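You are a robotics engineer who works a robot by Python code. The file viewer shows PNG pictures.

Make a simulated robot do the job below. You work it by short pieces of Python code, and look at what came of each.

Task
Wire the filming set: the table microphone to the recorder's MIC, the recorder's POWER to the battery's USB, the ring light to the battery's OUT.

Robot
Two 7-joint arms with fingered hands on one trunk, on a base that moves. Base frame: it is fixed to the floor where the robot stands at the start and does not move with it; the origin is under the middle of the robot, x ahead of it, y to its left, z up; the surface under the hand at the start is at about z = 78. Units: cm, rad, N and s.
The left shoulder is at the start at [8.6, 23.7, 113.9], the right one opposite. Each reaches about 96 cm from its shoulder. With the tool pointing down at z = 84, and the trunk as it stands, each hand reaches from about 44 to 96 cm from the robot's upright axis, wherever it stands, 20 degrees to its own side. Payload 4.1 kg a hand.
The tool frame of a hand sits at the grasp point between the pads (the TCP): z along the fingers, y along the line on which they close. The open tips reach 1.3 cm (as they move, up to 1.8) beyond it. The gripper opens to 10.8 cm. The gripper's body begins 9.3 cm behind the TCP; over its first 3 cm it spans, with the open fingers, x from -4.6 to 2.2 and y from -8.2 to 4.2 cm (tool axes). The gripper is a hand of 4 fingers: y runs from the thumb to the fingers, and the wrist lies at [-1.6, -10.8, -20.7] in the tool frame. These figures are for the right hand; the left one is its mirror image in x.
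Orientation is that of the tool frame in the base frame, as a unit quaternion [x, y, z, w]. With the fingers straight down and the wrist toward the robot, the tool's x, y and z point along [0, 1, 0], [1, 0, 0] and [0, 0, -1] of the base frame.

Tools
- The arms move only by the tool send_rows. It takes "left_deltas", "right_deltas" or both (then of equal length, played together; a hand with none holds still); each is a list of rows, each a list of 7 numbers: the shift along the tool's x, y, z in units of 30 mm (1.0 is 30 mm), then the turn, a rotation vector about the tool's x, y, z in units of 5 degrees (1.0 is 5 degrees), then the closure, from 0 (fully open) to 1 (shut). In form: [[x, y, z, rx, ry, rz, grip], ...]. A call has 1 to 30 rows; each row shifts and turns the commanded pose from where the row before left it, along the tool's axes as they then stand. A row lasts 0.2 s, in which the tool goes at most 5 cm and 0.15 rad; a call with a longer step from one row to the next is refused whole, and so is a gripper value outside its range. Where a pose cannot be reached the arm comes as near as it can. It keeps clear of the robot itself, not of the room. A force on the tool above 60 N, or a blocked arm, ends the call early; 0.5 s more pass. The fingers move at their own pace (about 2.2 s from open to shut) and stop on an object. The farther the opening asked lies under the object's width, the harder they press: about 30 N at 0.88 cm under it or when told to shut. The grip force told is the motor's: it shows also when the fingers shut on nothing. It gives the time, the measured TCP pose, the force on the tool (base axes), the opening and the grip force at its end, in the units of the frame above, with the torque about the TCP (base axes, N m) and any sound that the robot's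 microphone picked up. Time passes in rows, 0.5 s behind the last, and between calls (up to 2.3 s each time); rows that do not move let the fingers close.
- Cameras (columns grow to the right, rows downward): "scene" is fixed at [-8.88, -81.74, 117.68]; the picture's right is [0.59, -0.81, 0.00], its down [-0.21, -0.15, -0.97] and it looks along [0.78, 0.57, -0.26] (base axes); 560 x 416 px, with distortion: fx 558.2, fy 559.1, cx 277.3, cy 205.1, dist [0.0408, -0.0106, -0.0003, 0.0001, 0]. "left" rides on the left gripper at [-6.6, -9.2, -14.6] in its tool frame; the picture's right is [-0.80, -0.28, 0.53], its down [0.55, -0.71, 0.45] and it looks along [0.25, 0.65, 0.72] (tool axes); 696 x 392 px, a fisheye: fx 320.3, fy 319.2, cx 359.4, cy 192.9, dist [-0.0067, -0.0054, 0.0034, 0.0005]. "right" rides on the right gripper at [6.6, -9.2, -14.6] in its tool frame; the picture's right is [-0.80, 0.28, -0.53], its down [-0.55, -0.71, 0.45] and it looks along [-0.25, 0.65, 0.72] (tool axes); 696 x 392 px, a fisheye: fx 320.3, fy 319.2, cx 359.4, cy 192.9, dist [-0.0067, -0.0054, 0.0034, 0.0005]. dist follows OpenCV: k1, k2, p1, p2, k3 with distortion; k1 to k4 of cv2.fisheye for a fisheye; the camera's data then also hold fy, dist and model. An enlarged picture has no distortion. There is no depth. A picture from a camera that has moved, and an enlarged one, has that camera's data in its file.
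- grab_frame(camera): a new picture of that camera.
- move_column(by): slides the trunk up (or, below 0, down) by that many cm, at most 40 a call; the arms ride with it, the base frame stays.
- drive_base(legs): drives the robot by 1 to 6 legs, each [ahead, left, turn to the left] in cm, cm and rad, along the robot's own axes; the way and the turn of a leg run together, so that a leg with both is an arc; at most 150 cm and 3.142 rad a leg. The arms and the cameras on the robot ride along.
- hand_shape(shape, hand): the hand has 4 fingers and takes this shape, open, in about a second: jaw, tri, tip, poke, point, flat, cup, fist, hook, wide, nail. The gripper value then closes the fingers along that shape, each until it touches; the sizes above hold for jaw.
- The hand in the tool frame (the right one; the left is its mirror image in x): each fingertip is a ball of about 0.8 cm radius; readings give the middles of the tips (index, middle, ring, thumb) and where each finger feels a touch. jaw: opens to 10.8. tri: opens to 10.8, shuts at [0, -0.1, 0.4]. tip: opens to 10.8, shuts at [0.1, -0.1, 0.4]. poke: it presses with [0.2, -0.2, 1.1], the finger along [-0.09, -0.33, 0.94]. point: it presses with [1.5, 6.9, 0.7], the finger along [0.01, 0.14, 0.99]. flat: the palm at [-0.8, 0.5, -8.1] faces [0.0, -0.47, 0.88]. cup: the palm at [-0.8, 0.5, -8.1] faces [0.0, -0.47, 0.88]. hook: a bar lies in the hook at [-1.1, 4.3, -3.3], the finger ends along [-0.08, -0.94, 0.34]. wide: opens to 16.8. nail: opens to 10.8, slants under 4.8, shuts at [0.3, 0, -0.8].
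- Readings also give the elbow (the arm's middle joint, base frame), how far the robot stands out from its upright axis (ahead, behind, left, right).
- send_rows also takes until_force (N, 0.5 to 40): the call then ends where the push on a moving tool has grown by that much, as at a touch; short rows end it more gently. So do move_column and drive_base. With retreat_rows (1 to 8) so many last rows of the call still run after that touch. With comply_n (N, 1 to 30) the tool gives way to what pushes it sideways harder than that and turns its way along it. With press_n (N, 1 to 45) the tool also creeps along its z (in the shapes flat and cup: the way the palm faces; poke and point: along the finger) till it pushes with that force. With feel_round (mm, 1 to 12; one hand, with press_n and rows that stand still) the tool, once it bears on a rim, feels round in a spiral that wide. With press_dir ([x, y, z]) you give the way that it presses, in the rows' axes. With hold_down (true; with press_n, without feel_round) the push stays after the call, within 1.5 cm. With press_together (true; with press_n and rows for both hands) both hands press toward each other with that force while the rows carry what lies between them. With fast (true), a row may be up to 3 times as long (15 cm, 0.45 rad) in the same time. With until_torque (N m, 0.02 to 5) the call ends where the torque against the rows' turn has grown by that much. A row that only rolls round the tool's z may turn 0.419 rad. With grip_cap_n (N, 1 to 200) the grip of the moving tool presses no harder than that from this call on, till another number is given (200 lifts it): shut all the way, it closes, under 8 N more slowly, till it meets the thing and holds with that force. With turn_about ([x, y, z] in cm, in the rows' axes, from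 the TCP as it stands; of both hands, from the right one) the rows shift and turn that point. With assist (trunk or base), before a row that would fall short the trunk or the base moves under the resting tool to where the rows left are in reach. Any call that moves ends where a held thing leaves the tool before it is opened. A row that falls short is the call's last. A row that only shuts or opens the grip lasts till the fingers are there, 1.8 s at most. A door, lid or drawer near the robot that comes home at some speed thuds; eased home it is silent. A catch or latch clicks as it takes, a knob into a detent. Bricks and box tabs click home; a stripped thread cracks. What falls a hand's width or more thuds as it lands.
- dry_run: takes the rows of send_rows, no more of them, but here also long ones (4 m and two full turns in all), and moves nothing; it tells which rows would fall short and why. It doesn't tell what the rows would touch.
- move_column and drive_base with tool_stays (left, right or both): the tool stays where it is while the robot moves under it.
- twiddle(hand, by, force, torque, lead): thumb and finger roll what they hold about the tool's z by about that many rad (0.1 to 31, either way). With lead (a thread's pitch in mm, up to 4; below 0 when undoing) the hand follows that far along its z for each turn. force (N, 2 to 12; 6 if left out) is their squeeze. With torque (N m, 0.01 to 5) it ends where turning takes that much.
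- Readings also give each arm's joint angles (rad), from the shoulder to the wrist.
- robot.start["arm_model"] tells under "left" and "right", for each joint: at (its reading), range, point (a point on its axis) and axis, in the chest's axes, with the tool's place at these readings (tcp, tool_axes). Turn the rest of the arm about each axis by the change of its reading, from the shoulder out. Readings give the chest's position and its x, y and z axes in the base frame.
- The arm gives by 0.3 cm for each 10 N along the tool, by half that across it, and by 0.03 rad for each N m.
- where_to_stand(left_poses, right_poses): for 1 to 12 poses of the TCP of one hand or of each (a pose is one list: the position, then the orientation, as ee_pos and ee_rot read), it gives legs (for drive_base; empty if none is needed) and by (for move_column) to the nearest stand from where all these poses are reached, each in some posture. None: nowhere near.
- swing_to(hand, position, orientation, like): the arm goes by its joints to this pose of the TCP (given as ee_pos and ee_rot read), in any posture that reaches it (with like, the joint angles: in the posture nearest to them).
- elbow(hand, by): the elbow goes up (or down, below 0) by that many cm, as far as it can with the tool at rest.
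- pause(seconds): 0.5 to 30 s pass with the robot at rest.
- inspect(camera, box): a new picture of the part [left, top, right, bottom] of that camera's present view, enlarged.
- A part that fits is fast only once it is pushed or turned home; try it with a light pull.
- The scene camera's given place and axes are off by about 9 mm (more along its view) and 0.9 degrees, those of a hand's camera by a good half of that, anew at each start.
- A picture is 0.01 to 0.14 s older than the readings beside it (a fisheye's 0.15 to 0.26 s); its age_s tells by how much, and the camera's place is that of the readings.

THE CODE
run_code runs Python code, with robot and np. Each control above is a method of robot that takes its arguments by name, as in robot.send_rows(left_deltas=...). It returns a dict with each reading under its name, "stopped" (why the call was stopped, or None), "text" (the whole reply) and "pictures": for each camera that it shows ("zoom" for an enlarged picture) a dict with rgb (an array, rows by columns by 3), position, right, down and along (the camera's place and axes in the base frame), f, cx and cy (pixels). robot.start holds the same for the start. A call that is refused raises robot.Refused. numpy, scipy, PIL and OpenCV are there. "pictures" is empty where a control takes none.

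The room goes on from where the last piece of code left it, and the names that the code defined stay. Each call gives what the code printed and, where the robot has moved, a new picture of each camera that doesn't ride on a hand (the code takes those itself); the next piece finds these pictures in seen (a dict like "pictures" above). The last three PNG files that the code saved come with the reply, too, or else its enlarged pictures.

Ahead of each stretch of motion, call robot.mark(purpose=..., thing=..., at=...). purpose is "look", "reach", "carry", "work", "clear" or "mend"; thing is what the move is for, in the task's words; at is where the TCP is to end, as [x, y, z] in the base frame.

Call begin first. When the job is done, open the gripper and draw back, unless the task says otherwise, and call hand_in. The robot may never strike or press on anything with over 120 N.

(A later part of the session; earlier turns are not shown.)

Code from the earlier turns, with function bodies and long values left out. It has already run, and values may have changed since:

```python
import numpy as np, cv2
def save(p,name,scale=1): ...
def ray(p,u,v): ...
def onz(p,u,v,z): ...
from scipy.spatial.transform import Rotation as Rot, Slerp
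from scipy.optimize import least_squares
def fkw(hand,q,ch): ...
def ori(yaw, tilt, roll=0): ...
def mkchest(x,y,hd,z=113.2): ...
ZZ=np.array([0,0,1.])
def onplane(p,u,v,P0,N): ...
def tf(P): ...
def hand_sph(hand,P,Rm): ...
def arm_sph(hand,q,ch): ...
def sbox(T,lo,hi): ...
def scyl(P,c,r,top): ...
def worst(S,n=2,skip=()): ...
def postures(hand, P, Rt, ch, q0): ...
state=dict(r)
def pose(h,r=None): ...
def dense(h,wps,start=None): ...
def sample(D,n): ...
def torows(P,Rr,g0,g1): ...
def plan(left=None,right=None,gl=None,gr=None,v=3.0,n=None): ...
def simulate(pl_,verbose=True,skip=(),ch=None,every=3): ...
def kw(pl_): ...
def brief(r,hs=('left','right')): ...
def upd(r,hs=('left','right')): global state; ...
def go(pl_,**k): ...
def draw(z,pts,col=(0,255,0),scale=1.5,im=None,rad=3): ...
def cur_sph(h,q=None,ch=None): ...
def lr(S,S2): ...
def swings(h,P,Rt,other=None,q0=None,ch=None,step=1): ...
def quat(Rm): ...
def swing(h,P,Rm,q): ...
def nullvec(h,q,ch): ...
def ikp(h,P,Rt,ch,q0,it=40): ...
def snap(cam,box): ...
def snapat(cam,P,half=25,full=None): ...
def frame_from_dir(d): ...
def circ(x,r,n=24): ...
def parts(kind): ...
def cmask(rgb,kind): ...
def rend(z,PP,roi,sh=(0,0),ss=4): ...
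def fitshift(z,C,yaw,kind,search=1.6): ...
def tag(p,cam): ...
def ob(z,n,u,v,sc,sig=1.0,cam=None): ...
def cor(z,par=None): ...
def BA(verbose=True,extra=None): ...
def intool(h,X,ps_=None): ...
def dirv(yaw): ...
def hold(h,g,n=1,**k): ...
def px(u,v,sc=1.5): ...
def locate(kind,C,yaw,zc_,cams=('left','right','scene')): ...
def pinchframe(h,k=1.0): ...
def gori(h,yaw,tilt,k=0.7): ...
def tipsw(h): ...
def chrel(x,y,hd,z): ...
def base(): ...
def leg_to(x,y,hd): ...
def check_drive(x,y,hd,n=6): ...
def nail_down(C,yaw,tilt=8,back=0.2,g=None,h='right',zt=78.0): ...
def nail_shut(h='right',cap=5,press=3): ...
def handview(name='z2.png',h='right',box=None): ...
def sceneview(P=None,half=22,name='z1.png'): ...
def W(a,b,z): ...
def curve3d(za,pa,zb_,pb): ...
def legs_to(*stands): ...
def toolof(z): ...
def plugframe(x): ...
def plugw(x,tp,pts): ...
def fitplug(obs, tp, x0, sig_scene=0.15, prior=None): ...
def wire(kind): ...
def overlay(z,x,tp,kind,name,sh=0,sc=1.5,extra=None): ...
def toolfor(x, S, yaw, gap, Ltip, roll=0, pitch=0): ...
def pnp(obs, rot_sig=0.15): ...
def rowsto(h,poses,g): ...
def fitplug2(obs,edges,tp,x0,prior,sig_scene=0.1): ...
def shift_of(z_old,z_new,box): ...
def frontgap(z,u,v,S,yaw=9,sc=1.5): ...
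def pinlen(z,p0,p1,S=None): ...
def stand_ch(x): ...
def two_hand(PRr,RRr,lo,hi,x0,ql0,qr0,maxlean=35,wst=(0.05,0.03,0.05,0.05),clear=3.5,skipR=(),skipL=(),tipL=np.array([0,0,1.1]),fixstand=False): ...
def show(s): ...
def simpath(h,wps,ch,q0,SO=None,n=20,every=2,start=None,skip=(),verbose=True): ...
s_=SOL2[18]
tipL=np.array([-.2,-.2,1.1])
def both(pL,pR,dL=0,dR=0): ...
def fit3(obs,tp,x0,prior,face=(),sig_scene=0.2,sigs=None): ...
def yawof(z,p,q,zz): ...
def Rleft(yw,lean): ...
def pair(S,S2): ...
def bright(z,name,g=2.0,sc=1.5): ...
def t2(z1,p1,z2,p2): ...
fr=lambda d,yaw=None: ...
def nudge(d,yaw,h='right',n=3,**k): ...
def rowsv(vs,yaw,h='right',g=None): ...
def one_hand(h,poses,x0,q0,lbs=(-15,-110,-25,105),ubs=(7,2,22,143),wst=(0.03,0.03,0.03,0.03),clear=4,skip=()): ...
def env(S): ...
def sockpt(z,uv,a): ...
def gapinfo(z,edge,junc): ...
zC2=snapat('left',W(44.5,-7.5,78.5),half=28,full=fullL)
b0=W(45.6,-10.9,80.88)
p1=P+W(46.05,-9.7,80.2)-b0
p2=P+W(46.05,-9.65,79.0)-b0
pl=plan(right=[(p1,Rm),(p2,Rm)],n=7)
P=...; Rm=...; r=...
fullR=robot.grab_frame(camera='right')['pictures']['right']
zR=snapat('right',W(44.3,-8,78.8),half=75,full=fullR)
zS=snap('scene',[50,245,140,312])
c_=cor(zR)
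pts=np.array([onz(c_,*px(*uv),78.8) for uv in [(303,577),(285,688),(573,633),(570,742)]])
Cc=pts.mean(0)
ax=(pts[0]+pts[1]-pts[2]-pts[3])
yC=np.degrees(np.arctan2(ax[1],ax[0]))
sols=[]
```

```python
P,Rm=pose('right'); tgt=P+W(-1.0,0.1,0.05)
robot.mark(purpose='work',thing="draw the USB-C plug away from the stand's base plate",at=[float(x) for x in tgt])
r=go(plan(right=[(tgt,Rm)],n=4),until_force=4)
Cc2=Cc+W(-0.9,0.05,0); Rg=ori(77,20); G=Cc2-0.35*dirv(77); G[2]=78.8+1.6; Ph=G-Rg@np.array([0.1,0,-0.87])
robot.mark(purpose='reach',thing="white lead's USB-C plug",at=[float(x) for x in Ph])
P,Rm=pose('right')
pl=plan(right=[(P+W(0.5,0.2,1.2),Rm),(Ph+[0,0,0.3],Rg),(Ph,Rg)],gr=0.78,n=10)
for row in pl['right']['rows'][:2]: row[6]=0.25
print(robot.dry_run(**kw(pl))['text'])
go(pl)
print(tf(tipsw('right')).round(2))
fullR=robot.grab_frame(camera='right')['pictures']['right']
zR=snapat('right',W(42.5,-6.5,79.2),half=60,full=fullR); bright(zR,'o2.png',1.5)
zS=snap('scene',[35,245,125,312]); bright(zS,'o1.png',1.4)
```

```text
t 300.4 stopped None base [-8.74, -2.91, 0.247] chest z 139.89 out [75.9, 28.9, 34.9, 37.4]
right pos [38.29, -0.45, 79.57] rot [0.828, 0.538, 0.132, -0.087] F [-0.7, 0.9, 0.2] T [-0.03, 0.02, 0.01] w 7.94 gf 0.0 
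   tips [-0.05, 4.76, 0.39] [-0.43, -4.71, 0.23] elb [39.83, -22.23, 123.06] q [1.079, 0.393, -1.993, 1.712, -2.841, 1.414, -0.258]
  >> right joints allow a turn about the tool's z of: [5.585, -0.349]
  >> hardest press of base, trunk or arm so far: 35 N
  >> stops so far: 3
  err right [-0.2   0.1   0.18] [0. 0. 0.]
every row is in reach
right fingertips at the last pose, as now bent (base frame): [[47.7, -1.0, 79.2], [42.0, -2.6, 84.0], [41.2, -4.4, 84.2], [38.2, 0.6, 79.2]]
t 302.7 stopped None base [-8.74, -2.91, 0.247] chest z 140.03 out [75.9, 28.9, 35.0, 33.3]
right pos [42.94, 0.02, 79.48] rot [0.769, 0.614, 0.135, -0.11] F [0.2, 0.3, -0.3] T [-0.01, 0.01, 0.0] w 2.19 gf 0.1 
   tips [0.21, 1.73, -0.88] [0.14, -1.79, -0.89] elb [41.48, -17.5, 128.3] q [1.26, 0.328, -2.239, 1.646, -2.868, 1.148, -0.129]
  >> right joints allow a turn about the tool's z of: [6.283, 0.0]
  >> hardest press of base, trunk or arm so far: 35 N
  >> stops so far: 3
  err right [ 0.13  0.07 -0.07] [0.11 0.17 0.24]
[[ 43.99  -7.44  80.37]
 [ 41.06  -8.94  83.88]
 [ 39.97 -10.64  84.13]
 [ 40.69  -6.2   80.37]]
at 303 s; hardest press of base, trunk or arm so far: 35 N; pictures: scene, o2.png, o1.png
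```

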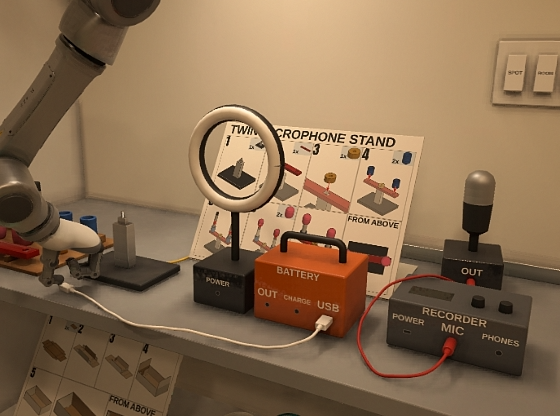

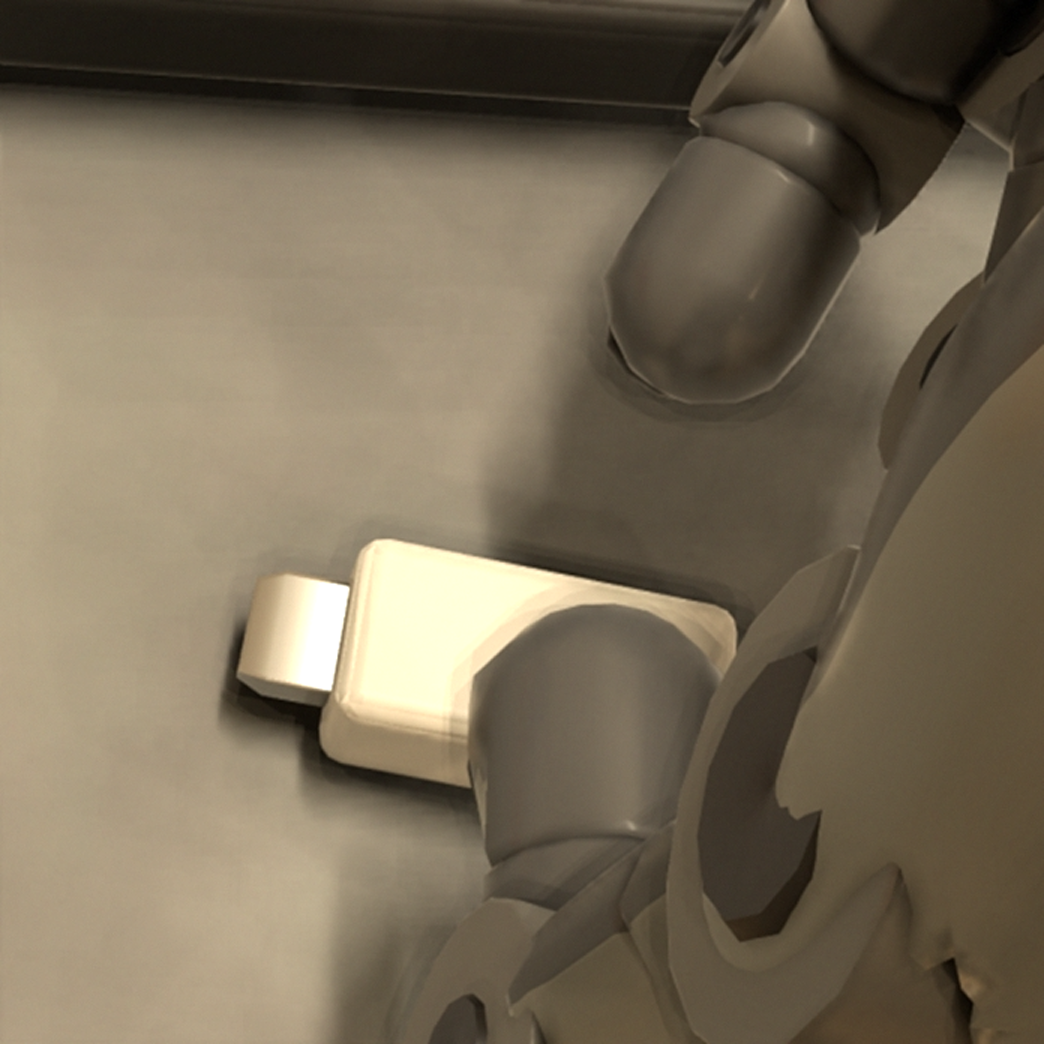

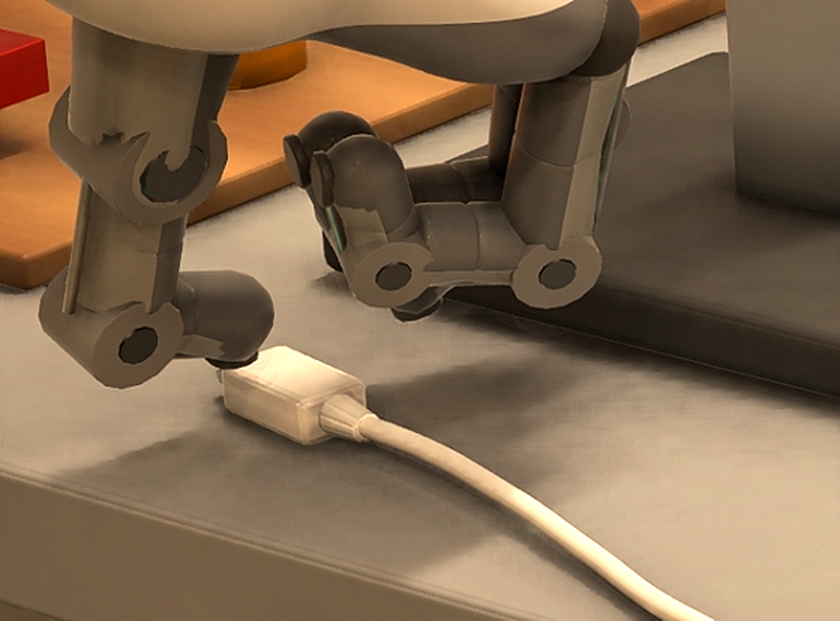

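```python
c_=cor(zR)
print('plate',[tf(onz(c_,*px(*uv),78.15)).round(2) for uv in [(20,67),(680,107)]])
fF,fN,rF=[onz(c_,*px(*uv),78.8) for uv in [(365,536),(333,708),(742,610)]]
yC=yawof(zR,(720,607),(385,540),78.8); print(yC,yawof(zR,(468,787),(335,763),78.1),'cross',yawof(zR,(333,708),(365,536),78.8)+90)
front=(fF+fN)/2; print(tf(front).round(2),np.linalg.norm(fF-fN).round(2),np.linalg.norm(fF-rF).round(2))
zb=tipsw('right')[0][2]+toolof(zR)[0][2]-pose('right')[0][2]
bi,bt=[onz(c_,*px(*uv),zb) for uv in [(715,292),(597,732)]]
print('balls',tf(bi).round(2),tf(bt).round(2),'mid rel front',fr((bi+bt)/2-front,yC).round(2),'pinch yaw',np.degrees(np.arctan2(*(bt-bi)[[1,0]]))-90)
print('readings rel front',fr(tipsw('right')[[0,3]].mean(0)-front,yC).round(2), 'pic tool - reading',fr(toolof(zR)[0]-pose('right')[0],yC).round(2))
```

```text
plate [array([47.13, -2.75, 78.15]), array([47.15, -8.25, 78.15])]
88.5 89.0 cross 87.7
[42.18 -5.17 78.8 ] 1.29 2.76
balls [43.95 -7.56 80.43] [40.75 -6.42 80.43] mid rel front [-1.76 -0.5   1.63] pinch yaw 79.44828236719547
readings rel front [-1.59 -0.46  1.57] pic tool - reading [-0.2   0.02  0.06]
at 303 s; hardest press of base, trunk or arm so far: 35 N; pictures: none, as the robot has not moved
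```

```python
P,Rm=pose('right'); mid=tipsw('right')[[0,3]].mean(0); midT=Rm.T@(mid-P)
Rg=ori(85.5,20); G=mid+0.48*np.cross(ZZ,dirv(yC))+0.0*dirv(yC); G[2]=78.72
Pg=G-Rg@midT
pl=plan(right=[(Pg+[0,0,1.2],Rg),(Pg,Rg)],n=8)
t=robot.dry_run(**kw(pl))['text']; print(t)
if t.startswith('every row'):
    robot.mark(purpose='reach',thing="white lead's USB-C plug",at=[float(x) for x in Pg])
    go(pl,until_force=3)
    print(tf(tipsw('right')).round(2))
    zR=snapat('right',W(42.1,-6.5,78.8),half=50); bright(zR,'o2.png',1.5)
```

```text
every row is in reach
right fingertips at the last pose, as now bent (base frame): [[44.2, -0.3, 78.7], [41.9, -2.6, 82.4], [41.3, -4.6, 82.6], [40.7, -0.2, 78.7]]
t 305.2 stopped stopped in row 8 (right hand): the force on the tool changed by as much as was asked; the commanded pose now lies on the row's line, as far along as the tool got base [-8.74, -2.91, 0.247] chest z 139.87 out [75.9, 28.9, 35.0, 31.4]
right pos [42.49, 0.22, 78.18] rot [0.729, 0.664, 0.125, -0.112] F [0.2, -0.4, -0.8] T [0.03, 0.01, -0.04] w 2.46 gf 0.0 
   tips [0.18, 2.02, -0.79] [0.06, -1.93, -0.84] elb [39.19, -8.45, 129.62] q [1.386, 0.086, -2.555, 1.607, -2.866, 1.054, 0.176]
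  >> right_touch: [-, -, -, [-0.5, -1.42, 0.0]]
  >> right joints allow a turn about the tool's z of: [6.283, 0.0]
  >> hardest press of base, trunk or arm so far: 35 N
  >> stops so far: 3
  >> stopped in row 8 (right hand): the force on the tool changed by as much as was asked; the commanded pose now lies on the row's line, as far along as the tool got
  err right [0.05 0.18 0.35] [-0.69 -0.1  -0.87]
[[ 43.93  -7.02  78.99]
 [ 40.96  -8.84  82.56]
 [ 40.08 -10.59  82.88]
 [ 40.07  -6.16  78.99]]
at 305 s; hardest press of base, trunk or arm so far: 35 N; pictures: scene, o2.png
```

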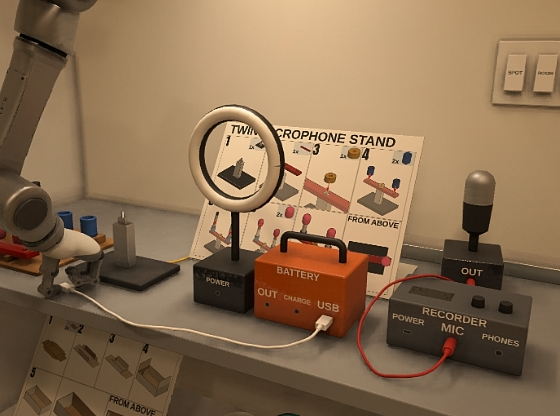

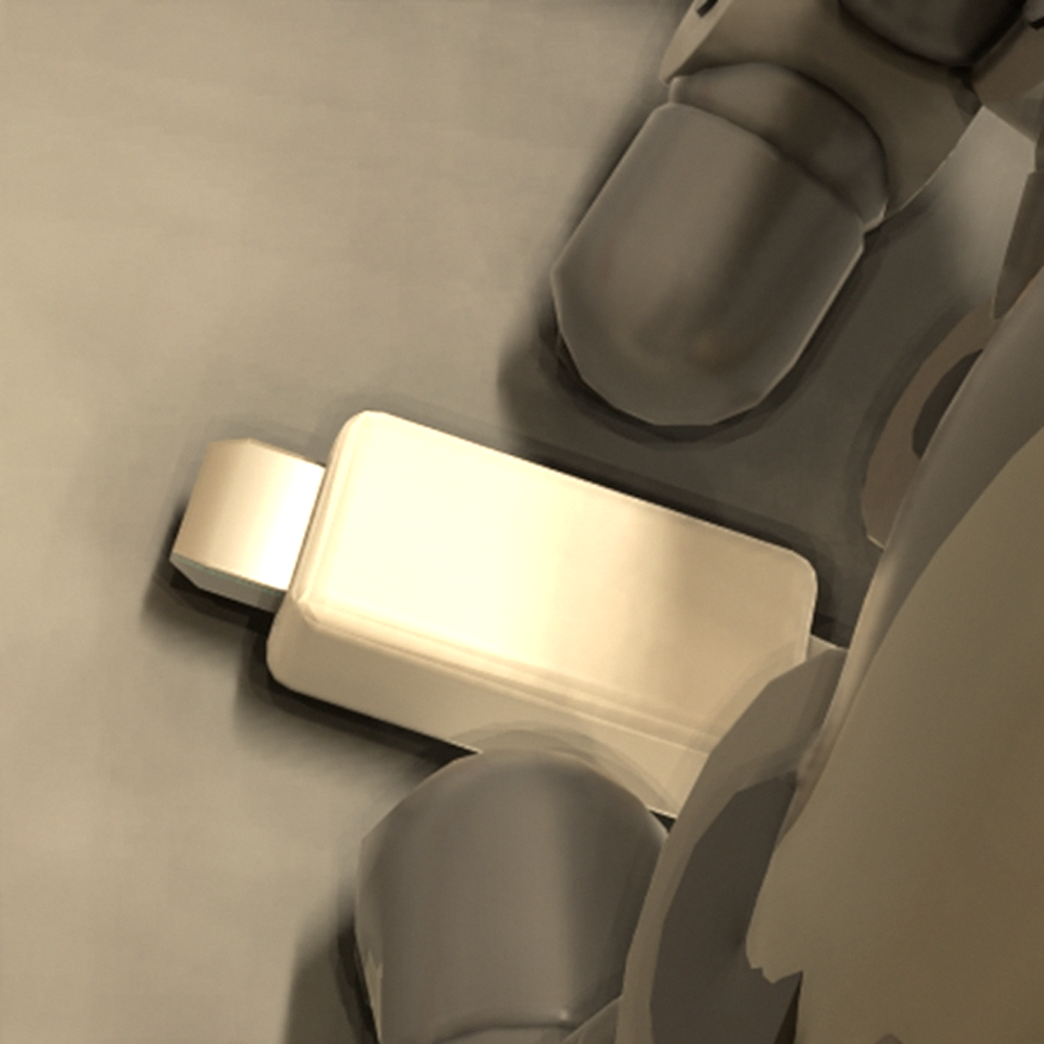

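```python
nail_shut(cap=7)
zR=snapat('right',W(42.1,-6.5,78.8),half=50); bright(zR,'o2.png',1.3)
zS=snap('scene',[35,260,95,305]); bright(zS,'o1.png',1.4)
```

```text
t 306.5 stopped None base [-8.73, -2.91, 0.247] chest z 139.87 out [75.8, 28.9, 34.9, 31.4]
right pos [42.49, 0.2, 78.18] rot [0.729, 0.664, 0.126, -0.111] F [1.5, -0.5, 3.1] T [-0.03, -0.03, -0.02] w 1.06 gf 4.3 
   tips [0.28, 1.42, -0.71] [0.08, -1.4, -0.87] elb [39.31, -8.8, 129.9] q [1.384, 0.086, -2.555, 1.607, -2.866, 1.054, 0.175]
  >> left_mean force: [-0.06, -0.28, -0.06]
  >> right_mean force: [0.55, -0.08, 2.88]
  >> right_touch: [[0.05, 0.86, -0.24], -, -, [0.0, -0.66, -0.66]]
  >> right joints allow a turn about the tool's z of: [6.283, 0.0]
  >> hardest press of base, trunk or arm so far: 35 N
  >> stops so far: 3
[[43.9   0.1  78.95]
 [41.07  0.12 79.02]]
at 306 s; hardest press of base, trunk or arm so far: 35 N; pictures: scene, o2.png, o1.png
```

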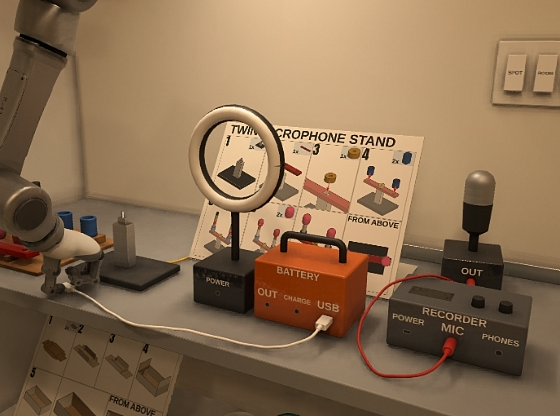

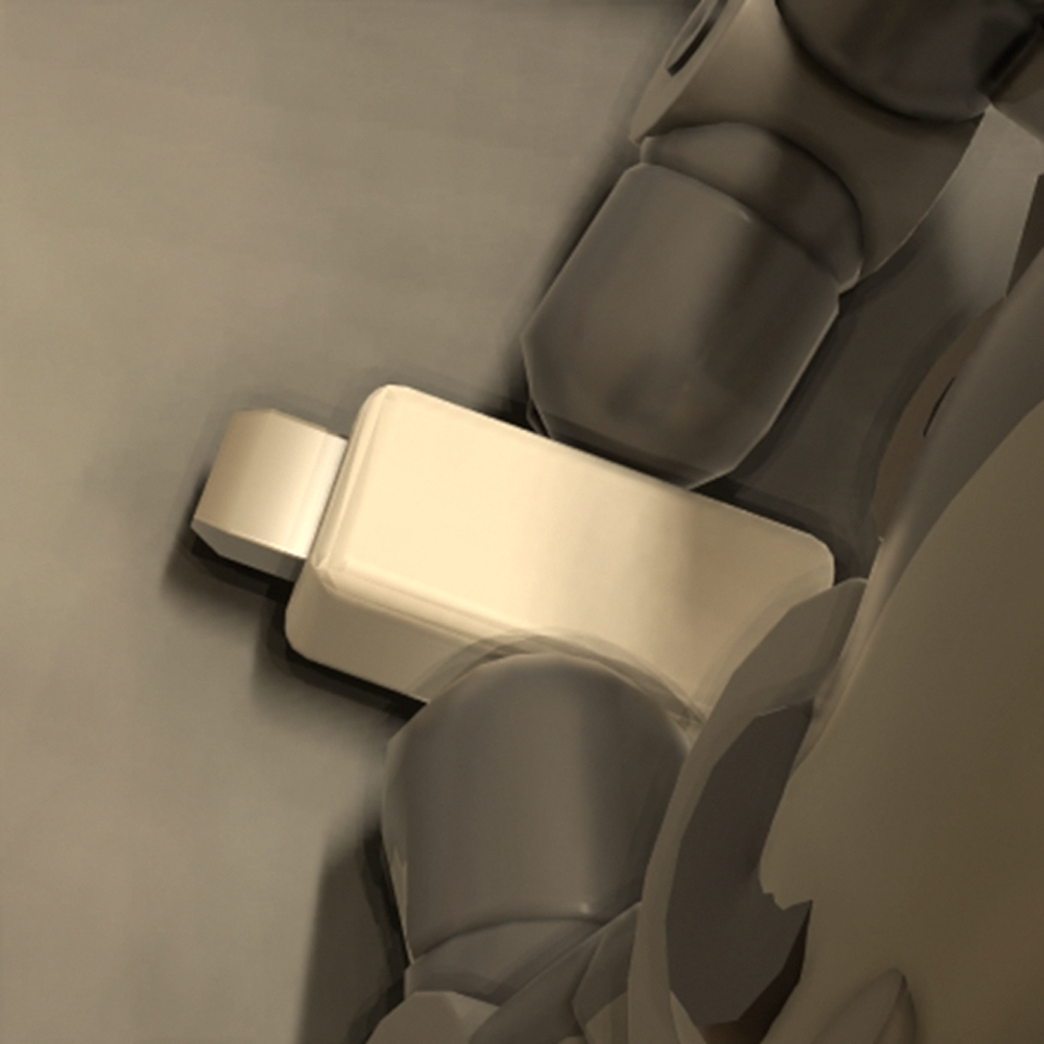

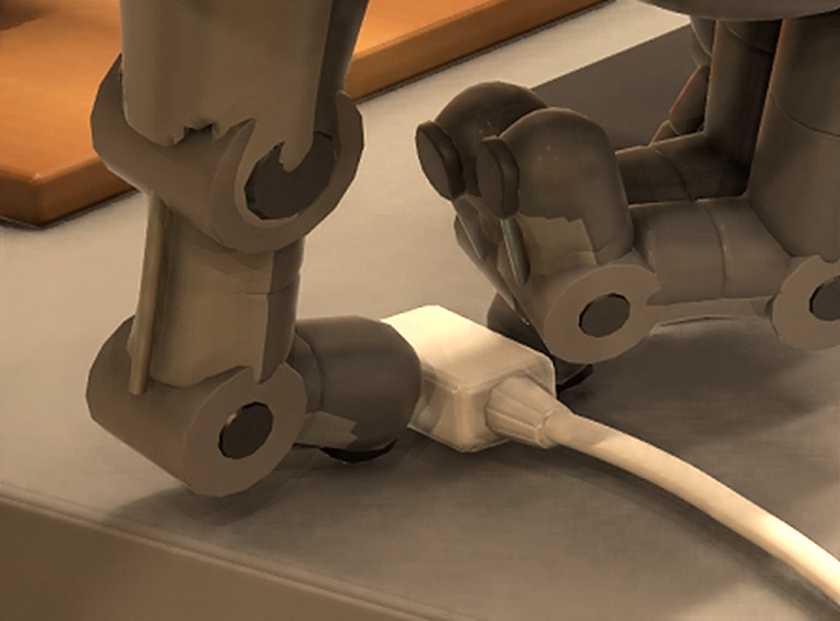

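```python
zC0=zR; tC0=toolof(zR)
P,Rm=pose('right')
end=W(47.0,-17.5,90.5)
wps=[(P+[0,0,2.5],Rm),(W(42.8,-7.5,85),ori(75,21)),(W(44.2,-12,89),ori(45,27)),(end,ori(16,32))]
pl=plan(right=wps,v=1.6); print(len(pl['right']['rows']))
qs=simulate(pl,every=3,skip=('table',))
t=robot.dry_run(**kw(pl))['text']; print(t)
```

```text
26
0  r [42.  0. 78.] e0.2 elb[ 39.  -8. 130.] [(0.8, 'standbase', 0), (3.6, 'post', 1)] LR 28.8
3  r [43.  0. 82.] e0.0 elb[ 40.  -8. 133.] [(3.0, 'standbase', 0), (3.6, 'post', 1)] LR 26.1
6  r [43. -1. 85.] e0.0 elb[ 41.  -9. 136.] [(2.8, 'post', 1), (6.1, 'standbase', 0)] LR 24.2
9  r [44. -2. 87.] e0.0 elb[ 42. -10. 137.] [(2.9, 'post', 1), (7.8, 'standbase', 0)] LR 23.9
12  r [45. -3. 88.] e0.0 elb[ 42. -11. 137.] [(3.6, 'post', 0), (9.0, 'standbase', 0)] LR 23.9
15  r [45. -5. 89.] e0.0 elb[ 42. -12. 137.] [(4.3, 'post', 0), (9.8, 'standbase', 0)] LR 24.3
18  r [46. -6. 90.] e0.0 elb[ 43. -13. 137.] [(5.2, 'post', 0), (10.4, 'standbase', 0)] LR 24.8
21  r [47. -8. 90.] e0.0 elb[ 43. -14. 137.] [(5.1, 'post', 9), (9.4, 'ring', 1)] LR 25.4
24  r [49. -9. 90.] e0.0 elb[ 43. -16. 137.] [(4.6, 'post', 9), (8.0, 'ring', 1)] LR 26.1
26  r [ 49. -10.  90.] e0.0 elb[ 43. -16. 136.] [(4.5, 'post', 9), (7.7, 'ring', 1)] LR 26.4
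q end {'right': array([ 1.47,  0.37, -2.27,  1.66, -2.18,  1.37,  0.54])}
every row is in reach
right fingertips at the last pose, as now bent (base frame): [[49.5, -11.4, 91.0], [45.6, -10.5, 94.1], [43.7, -10.7, 93.9], [48.4, -8.8, 91.1]]
at 306 s; hardest press of base, trunk or arm so far: 35 N; pictures: scene
```

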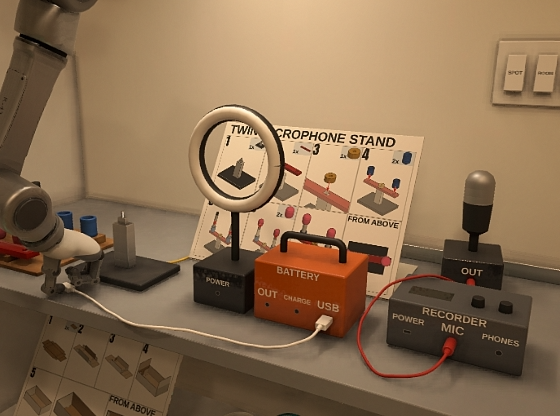

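```python
robot.mark(purpose='carry',thing="white lead's USB-C plug to the recorder's POWER",at=[float(x) for x in end])
go(pl,grip_cap_n=10)
P,Rm=pose('right')
zR=snapat('right',P+Rm@[0.3,0,-0.6],half=50); bright(zR,'o2.png',1.3)
zS=snap('scene',[90,200,250,340]); bright(zS,'o1.png',1.2)
```

```text
t 312.2 stopped None base [-8.74, -2.91, 0.247] chest z 139.63 out [75.9, 28.9, 34.8, 38.1]
right pos [49.07, -10.07, 90.27] rot [0.952, 0.134, 0.271, -0.038] F [0.0, 0.4, -0.4] T [0.0, 0.02, 0.0] w 1.04 gf 4.8 
   tips [0.2, 1.36, -0.75] [0.13, -1.29, -0.99] elb [43.3, -21.52, 133.37] q [1.353, 0.483, -2.073, 1.693, -2.313, 1.527, 0.428]
  >> right_touch: [[0.16, 0.8, -0.84], -, -, [0.2, -0.67, -0.88]]
  >> right joints allow a turn about the tool's z of: [6.283, -1.047]
  >> hardest press of base, trunk or arm so far: 35 N
  >> stops so far: 3
  err right [-0.09 -0.14 -0.23] [-0.08  0.21  0.02]
at 314 s; hardest press of base, trunk or arm so far: 35 N; pictures: scene, o2.png, o1.png
```

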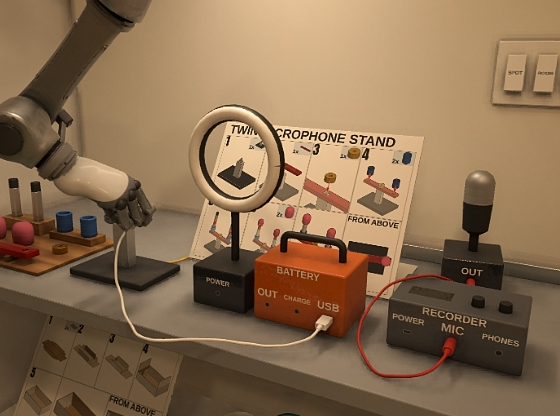

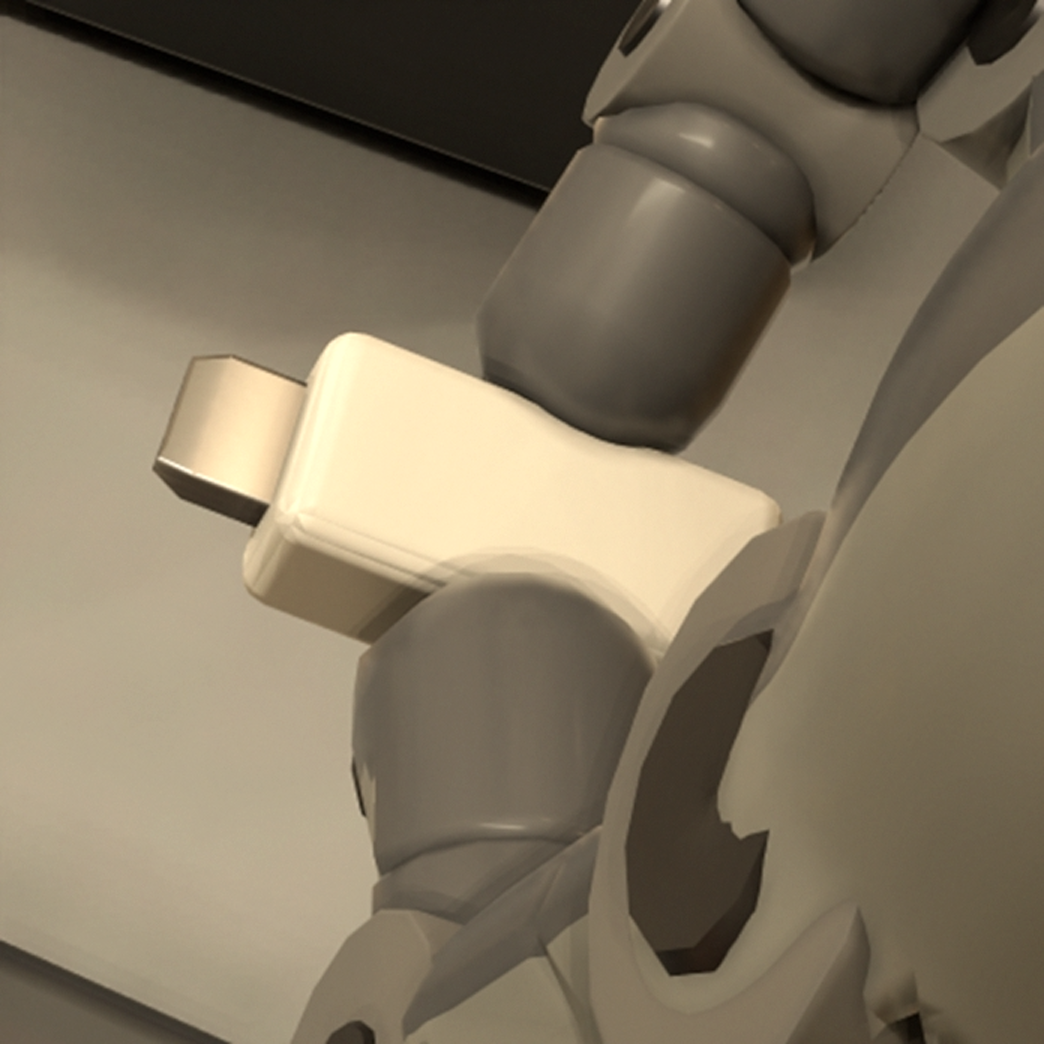

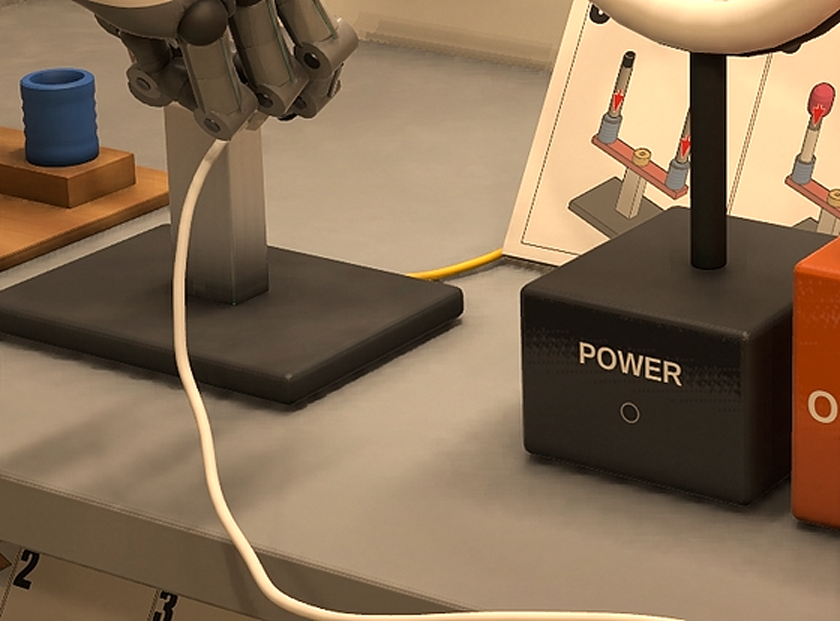

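```python
robot.mark(purpose='carry',thing="white lead's USB-C plug to the recorder's POWER",at=[float(x) for x in W(46.8,-64.4,90.3)])
r=robot.move_column(by=-8.8,tool_stays='right'); upd(r)
# check the sweep of both arms for the drive
qL=np.array(state['left_joint angles']); qR=np.array(state['right_joint angles'])
b0=base(); s0=np.r_[tf([b0[0],b0[1],0])[:2],np.degrees(b0[2]),state['chest position'][2]]; s1=np.array([-7,-42,7,s0[3]])
for f in np.linspace(0,1,9):
    ch=stand_ch(s0+(s1-s0)*f); print(round(f,2),tf(fkw('right',qR,ch)[0]).round(1),worst(cur_sph('right',qR,ch),2,('table',)),worst(cur_sph('left',qL,ch),2,('table',)))
print(legs_to((-7,-42,7)))
```

```text
t 315.7 stopped None base [-8.74, -2.91, 0.247] chest z 131.35 out [75.8, 28.9, 35.0, 39.3]
left pos [61.99, 10.26, 145.65] rot [0.679, 0.729, 0.07, 0.047] F [-1.1, -0.1, -0.7] T [-0.01, 0.03, -0.03] w 0.05 gf 0.0 
   tips [-0.22, 0.15, 0.46] [-0.63, -0.3, -4.45] elb [24.02, 34.3, 155.33] q [2.087, 0.682, -1.398, 1.497, 1.398, -1.312, 1.155]
right pos [49.15, -10.0, 90.32] rot [0.952, 0.134, 0.271, -0.038] F [0.0, -0.5, -0.5] T [0.03, 0.04, 0.01] w 1.12 gf 5.0 
   tips [0.35, 1.22, -0.75] [0.13, -1.29, -0.99] elb [44.56, -22.9, 132.07] q [1.511, 0.576, -2.046, 1.876, -2.21, 1.58, 0.422]
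  >> right_touch: [[0.26, 0.79, -0.76], -, -, [0.22, -0.63, -0.92]]
  >> hardest press of base, trunk or arm so far: 35 N
  >> stops so far: 3
0.0 [ 46.5 -17.2  90.9] [(4.8, 'post', 9), (8.1, 'ring', 1)] [(3.6, 'lwall', 22), (12.8, 'rail', 15)]
0.12 [ 46.5 -23.1  90.9] [(6.1, 'ring', 1), (6.8, 'ringbase', 0)] [(9.3, 'lwall', 22), (12.8, 'rail', 15)]
0.25 [ 46.5 -29.1  90.9] [(5.4, 'ring', 0), (6.1, 'ringpole', 0)] [(10.8, 'lamp', 15), (12.8, 'rail', 15)]
0.38 [ 46.5 -35.   90.9] [(4.5, 'bat', 0), (5.7, 'ring', 0)] [(6.5, 'lamp', 15), (12.7, 'rail', 15)]
0.5 [ 46.5 -40.9  90.9] [(4.0, 'bat', 0), (5.5, 'handle', 0)] [(4.2, 'lamp', 15), (12.7, 'rail', 15)]
0.62 [ 46.4 -46.8  90.9] [(4.1, 'bat', 0), (5.5, 'handle', 0)] [(3.9, 'lamp', 15), (12.7, 'rail', 15)]
0.75 [ 46.4 -52.7  90.9] [(4.1, 'bat', 0), (6.2, 'handle', 9)] [(3.8, 'lamp', 15), (12.7, 'rail', 15)]
0.88 [ 46.3 -58.6  90.9] [(4.4, 'bat', 9), (6.8, 'handle', 9)] [(3.7, 'lamp', 15), (12.7, 'rail', 15)]
1.0 [ 46.2 -64.5  90.9] [(6.9, 'rec', 0), (7.3, 'bat', 9)] [(3.5, 'lamp', 15), (12.7, 'rail', 15)]
[[0.9737648945475379, -40.56149173810656, -0.12482695236039693]]
at 316 s; hardest press of base, trunk or arm so far: 35 N; pictures: scene
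```

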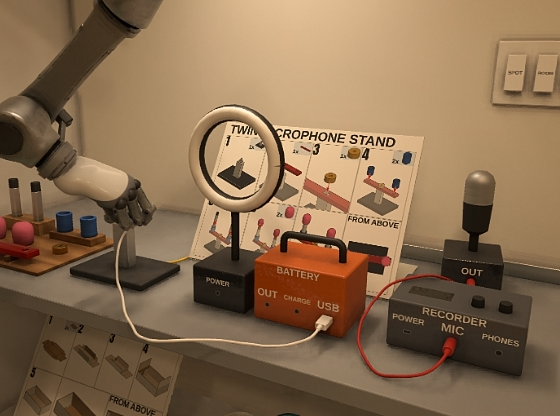

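```python
r=robot.drive_base(legs=legs_to((-7,-42,7))); upd(r)
P,Rm=pose('right'); print(tf(P),tf([*base()[:2],0]),np.degrees(base()[2]))
zR=snapat('right',P+Rm@[0.3,0,-0.6],half=50); bright(zR,'o2.png',1.3)
fullR=robot.grab_frame(camera='right')['pictures']['right']; save(fullR,'o3.png',1.5)
zS=snap('scene',[290,250,500,410]); bright(zS,'o1.png',1.3)
```

```text
t 319.2 stopped None base [-0.24, -43.25, 0.124] chest z 131.27 out [75.9, 28.9, 35.0, 39.3]
left pos [71.58, -38.27, 145.47] rot [0.723, 0.686, 0.068, 0.05] F [1.0, 0.5, -0.6] T [0.02, -0.01, 0.0] w 0.05 gf 0.1 
   tips [-0.22, 0.15, 0.46] [-0.63, -0.3, -4.45] elb [36.81, -9.91, 155.71] q [2.087, 0.681, -1.398, 1.496, 1.398, -1.312, 1.155]
right pos [56.26, -57.01, 90.33] rot [0.959, 0.076, 0.272, -0.021] F [0.2, 0.2, -1.3] T [-0.01, -0.03, 0.0] w 1.13 gf 4.6 
   tips [0.35, 1.22, -0.75] [0.13, -1.29, -0.99] elb [50.11, -68.9, 131.78] q [1.51, 0.576, -2.046, 1.876, -2.21, 1.58, 0.422]
  >> right_touch: [[0.22, 0.72, -0.82], -, -, [0.17, -0.62, -0.89]]
  >> hardest press of base, trunk or arm so far: 35 N
  >> stops so far: 3
[ 46.65 -65.11  90.33] [ -7.   -42.68   0.  ] 7.104676659622208
at 321 s; hardest press of base, trunk or arm so far: 35 N; pictures: scene, o2.png, o3.png, o1.png
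```

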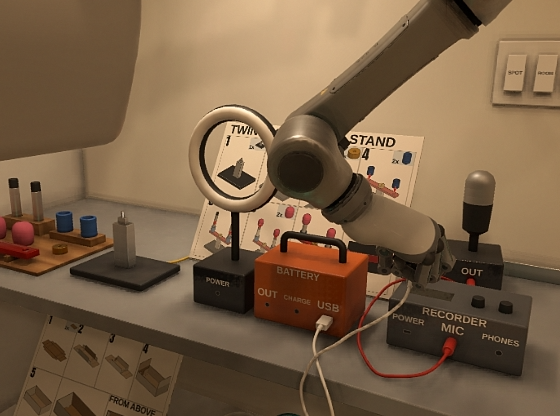

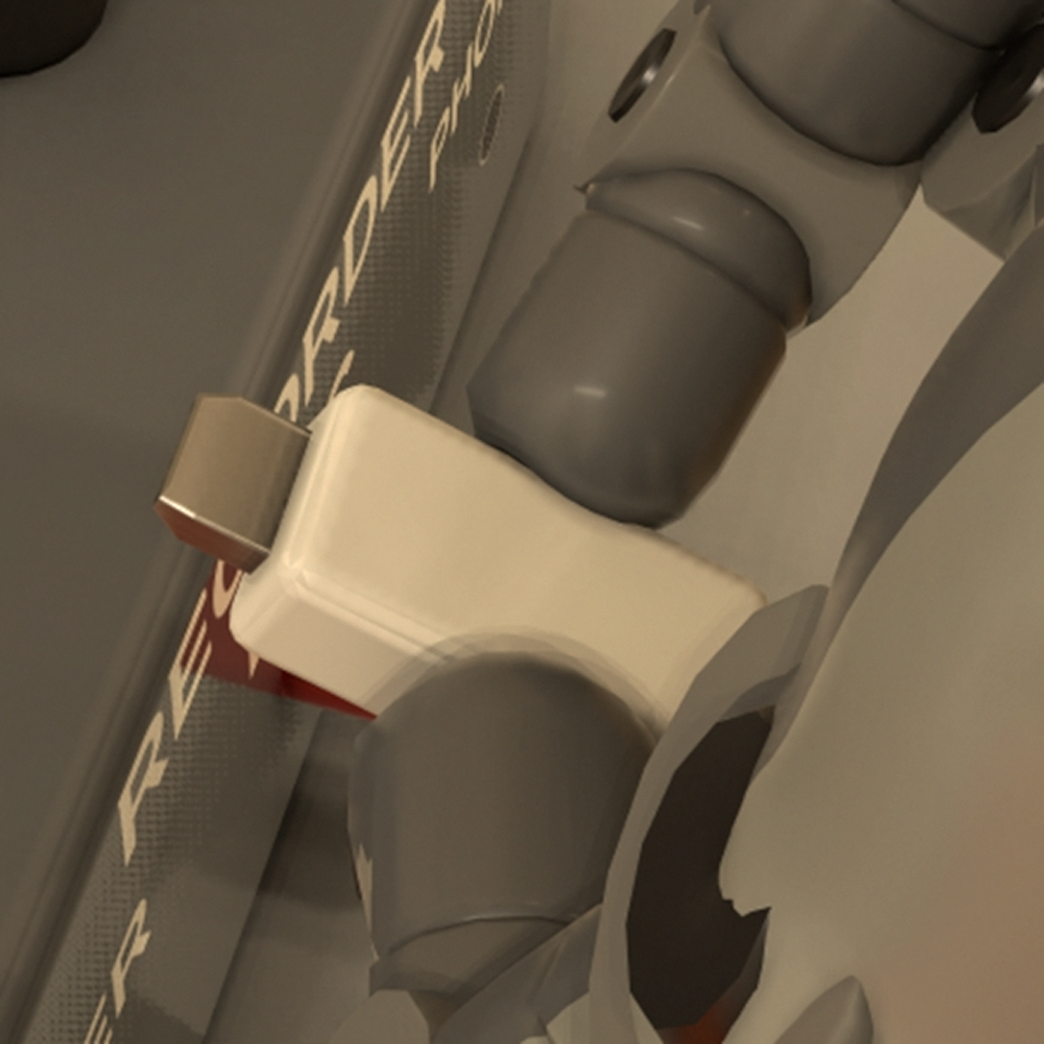

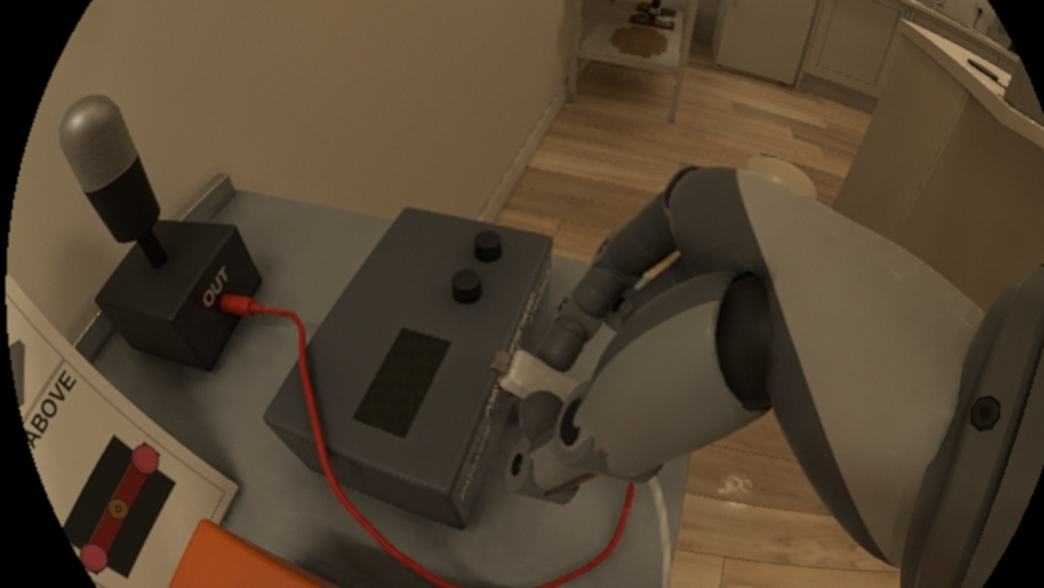

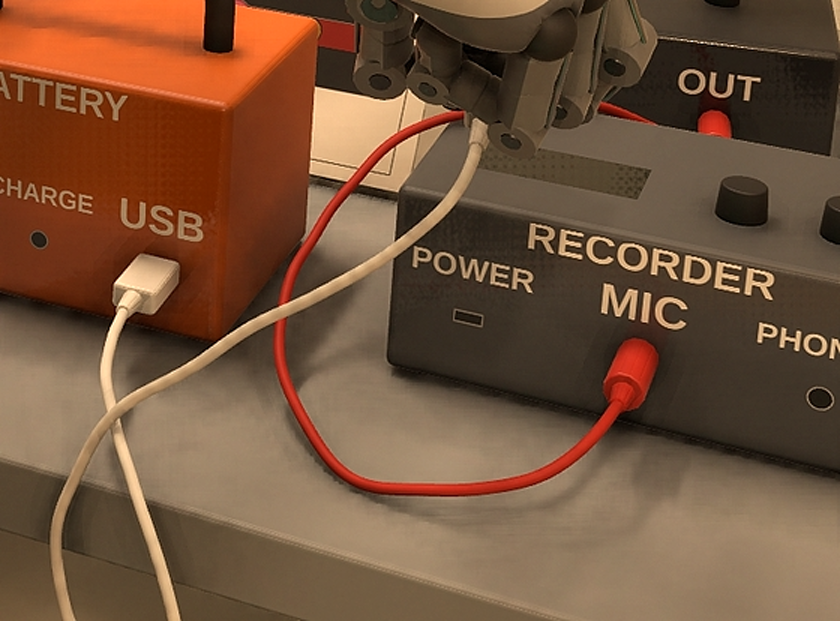

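```python
from scipy.ndimage import map_coordinates, gaussian_filter
def edgefit(z,p,q,w=5,sc=1.5,n=25,sign=0):
    g=gaussian_filter(np.asarray(z['rgb']).astype(float).mean(2),0.8); p=np.array(px(*p,sc)); q=np.array(px(*q,sc)); d=(q-p)/np.linalg.norm(q-p); nr=np.array([-d[1],d[0]])
    ts=np.arange(-w,w+.01,0.1); pts=[]
    for s in np.linspace(0,1,n):
        c0=p+(q-p)*s; xy=c0+ts[:,None]*nr; v=np.gradient(map_coordinates(g,[xy[:,1],xy[:,0]],order=3)); v=np.abs(v) if sign==0 else sign*v
        pts.append(c0+ts[v.argmax()]*nr)
    pts=np.array(pts); s=(pts-p)@d; o=(pts-p)@nr; k=np.ones(n,bool)
    for _ in range(3):
        co=np.polyfit(s[k],o[k],1); e=o-np.polyval(co,s); k=np.abs(e)<max(0.3,2*np.std(e[k]))
    L=np.linalg.norm(q-p); return np.array([p+np.polyval(co,0)*nr,q+np.polyval(co,L)*nr]),round(float(np.std(e[k])),2)
def lineN(z,l):
    c_=cor(z); a=ray(c_,*l[0])[1]; b=ray(c_,*l[1])[1]; n_=np.cross(a,b); return n_/np.linalg.norm(n_)
zC1=zR
E1=dict(far=edgefit(zC1,(385,392),(490,447)),far2=edgefit(zC1,(675,542),(750,587)),bot=edgefit(zC1,(250,652),(350,706)),front=edgefit(zC1,(311,440),(271,545)),pinfar=edgefit(zC1,(250,400),(305,429),w=3),pinbot=edgefit(zC1,(182,543),(240,570),w=3))
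E0=dict(far=edgefit(zC0,(415,390),(545,437)),far2=edgefit(zC0,(700,492),(810,533)),bot=edgefit(zC0,(305,657),(420,703)),front=edgefit(zC0,(347,442),(311,552)),pinfar=edgefit(zC0,(280,411),(342,436),w=3),pinbot=edgefit(zC0,(222,557),(290,580),w=3))
for E in (E0,E1): print({k:((v[0]*1.5).round(0).tolist(),v[1]) for k,v in E.items()})
def rotfit(z,E,roll):
    far=np.array([E['far'][0][0],E['far2'][0][1]]); N=[(lineN(z,far),0,3),(lineN(z,E['bot'][0]),0,1),(lineN(z,E['front'][0]),1,1)]
    Rt=toolof(z)[1]
    def F(y): return ori(y[0],0,0)@Rot.from_euler('y',y[1],degrees=True).as_matrix()@Rot.from_euler('x',roll,degrees=True).as_matrix()
    r=least_squares(lambda y:[w*np.degrees(n_@F(y)[:,k]) for n_,k,w in N],[np.degrees(np.arctan2(Rt[1,0],Rt[0,0])),0])
    Fw=F(r.x); return r.x.round(1),'pitch',np.degrees(np.arcsin(Fw[2,0])).round(1),r.fun.round(1)
for roll in (-5,0,5): print(roll,rotfit(zC0,E0,roll),rotfit(zC1,E1,roll))
```

```text
{'far': ([[415.0, 389.0], [545.0, 437.0]], 0.09), 'far2': ([[699.0, 493.0], [809.0, 533.0]], 0.09), 'bot': ([[305.0, 657.0], [421.0, 700.0]], 0.14), 'front': ([[346.0, 441.0], [308.0, 551.0]], 0.08), 'pinfar': ([[279.0, 412.0], [341.0, 439.0]], 0.73), 'pinbot': ([[222.0, 556.0], [290.0, 580.0]], 0.07)}
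{'far': ([[385.0, 391.0], [490.0, 446.0]], 0.12), 'far2': ([[672.0, 547.0], [749.0, 587.0]], 0.42), 'bot': ([[249.0, 652.0], [352.0, 702.0]], 0.1), 'front': ([[309.0, 439.0], [272.0, 545.0]], 0.06), 'pinfar': ([[249.0, 401.0], [304.0, 430.0]], 0.19), 'pinbot': ([[183.0, 540.0], [240.0, 569.0]], 0.71)}
-5 (array([86.7,  0.4]), 'pitch', np.float64(0.4), array([-0.1,  0.3, -0.1])) (array([12.6, 29.5]), 'pitch', np.float64(29.5), array([ 0.2, -0.7,  0.1]))
0 (array([86.5,  0.2]), 'pitch', np.float64(0.2), array([-0.1,  0.3, -0. ])) (array([11. , 27.5]), 'pitch', np.float64(27.5), array([ 0.3, -0.9,  0.1]))
5 (array([86.4, -0. ]), 'pitch', np.float64(-0.0), array([-0.1,  0.3, -0. ])) (array([ 9.7, 25.7]), 'pitch', np.float64(25.7), array([ 0.3, -1.1,  0.2]))
at 321 s; hardest press of base, trunk or arm so far: 35 N; pictures: none, as the robot has not moved
```

```python
b0=base(); st=np.r_[tf([b0[0],b0[1],0])[:2],np.degrees(b0[2]),state['chest position'][2]]
for tilt in (5,10,15,20):
    RRr=ori(7,tilt); PRr=W(48.1,-64.4,80.8)-RRr@np.array([0.24,0,-0.87])
    sv=two_hand(PRr,RRr,np.array([56,-74,85.3]),np.array([59.5,-66,85.3]),st,sols[0]['y'][4:11],sols[0]['y'][11:],clear=5.5,maxlean=40,fixstand=True)
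    s1=sv(np.r_[st,sols[0]['y'][4:]]); print(tilt,end=' '); show(s1); print('   tip',tf(s1['PL']+s1['RL']@tipL).round(1), worst(hand_sph('right',PRr,RRr),3,('table',))); sols.append(s1)
c_=cor(dict(fullR,cam='right'))
print('top corners',[tf(onz(c_,*px(*uv),85.3)).round(1) for uv in [(265,417),(455,497),(551,238),(407,208)]])
print('display',[tf(onz(c_,*px(*uv),85.3)).round(1) for uv in [(355,418),(405,435),(450,343),(403,329)]],'knobs',[tf(onz(c_,*px(*uv),86.3)).round(1) for uv in [(466,281),(487,241)]])
print('red on top',[tf(onz(c_,*px(*uv),85.5)).round(1) for uv in [(303,360),(310,400),(320,445)]])
```

```text
5 11.33 stand [ -7. -43.   7. 131.] L [ 59.9 -65.8  86.6] lean 22 ytool [ 0.9 -0.4 -0.3] LR 2.7 [(6.9, 'ring', 14)] [(11.1, 'handle', 8)] 
    ql [ 1.46 -0.15 -1.9   0.6   1.88 -0.68  0.71] elb [ 35. -38. 123.] qr [ 1.15  0.55 -1.68  1.37 -2.14  1.6  -0.31] elb [ 35. -78. 120.]
   tip [ 59.3 -66.   85.7] [(0.4, 'rec', 1), (1.6, 'handle', 16), (2.0, 'bat', 11)]
10 5.17 stand [ -7. -43.   7. 131.] L [ 59.9 -65.8  86.5] lean 23 ytool [ 0.9 -0.4 -0.3] LR 3.7 [(6.4, 'ring', 14)] [(11.7, 'handle', 8)] 
    ql [ 1.43 -0.13 -1.82  0.65  1.72 -0.71  0.85] elb [ 36. -37. 123.] qr [ 1.16  0.56 -1.7   1.43 -2.19  1.59 -0.21] elb [ 35. -79. 120.]
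   tip [ 59.3 -66.1  85.6] [(0.5, 'rec', 0), (1.9, 'handle', 16), (2.1, 'bat', 11)]
15 1.05 stand [ -7. -43.   7. 131.] L [ 59.8 -65.9  86.4] lean 18 ytool [ 0.8 -0.6 -0.2] LR 4.8 [(6.2, 'ring', 14)] [(12.2, 'bat', 8)] 
    ql [ 1.44 -0.13 -1.85  0.65  1.83 -0.64  0.52] elb [ 36. -37. 123.] qr [ 1.15  0.56 -1.71  1.47 -2.26  1.59 -0.12] elb [ 35. -79. 120.]
   tip [ 59.2 -66.   85.5] [(0.6, 'rec', 0), (2.3, 'bat', 11), (2.3, 'handle', 16)]
20 0.11 stand [ -7. -43.   7. 131.] L [ 57.9 -66.   86.3] lean 22 ytool [ 0.8 -0.5 -0.3] LR 5.2 [(5.9, 'ring', 14)] [(12.3, 'bat', 8)] 
    ql [ 1.36 -0.09 -1.63  0.74  1.51 -0.8   0.74] elb [ 36. -35. 121.] qr [ 1.14  0.57 -1.71  1.52 -2.34  1.61 -0.03] elb [ 35. -79. 119.]
   tip [ 57.2 -66.1  85.4] [(0.7, 'rec', 0), (2.7, 'bat', 11), (3.0, 'handle', 16)]
top corners [array([ 60.4, -61.4,  85.3]), array([ 49.5, -61.3,  85.3]), array([ 49.9, -78.8,  85.3]), array([ 60.4, -78.8,  85.3])]
display [array([ 55.7, -63.3,  85.3]), array([ 52.9, -63.4,  85.3]), array([ 52.9, -69.1,  85.3]), array([ 55.7, -69.1,  85.3])] knobs [array([ 53.3, -72.7,  86.3]), array([ 53.3, -76.2,  86.3])]
red on top [array([ 60.1, -65.2,  85.5]), array([ 58.4, -63.2,  85.5]), array([ 56.6, -61.2,  85.5])]
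at 321 s; hardest press of base, trunk or arm so far: 35 N; pictures: none, as the robot has not moved
```

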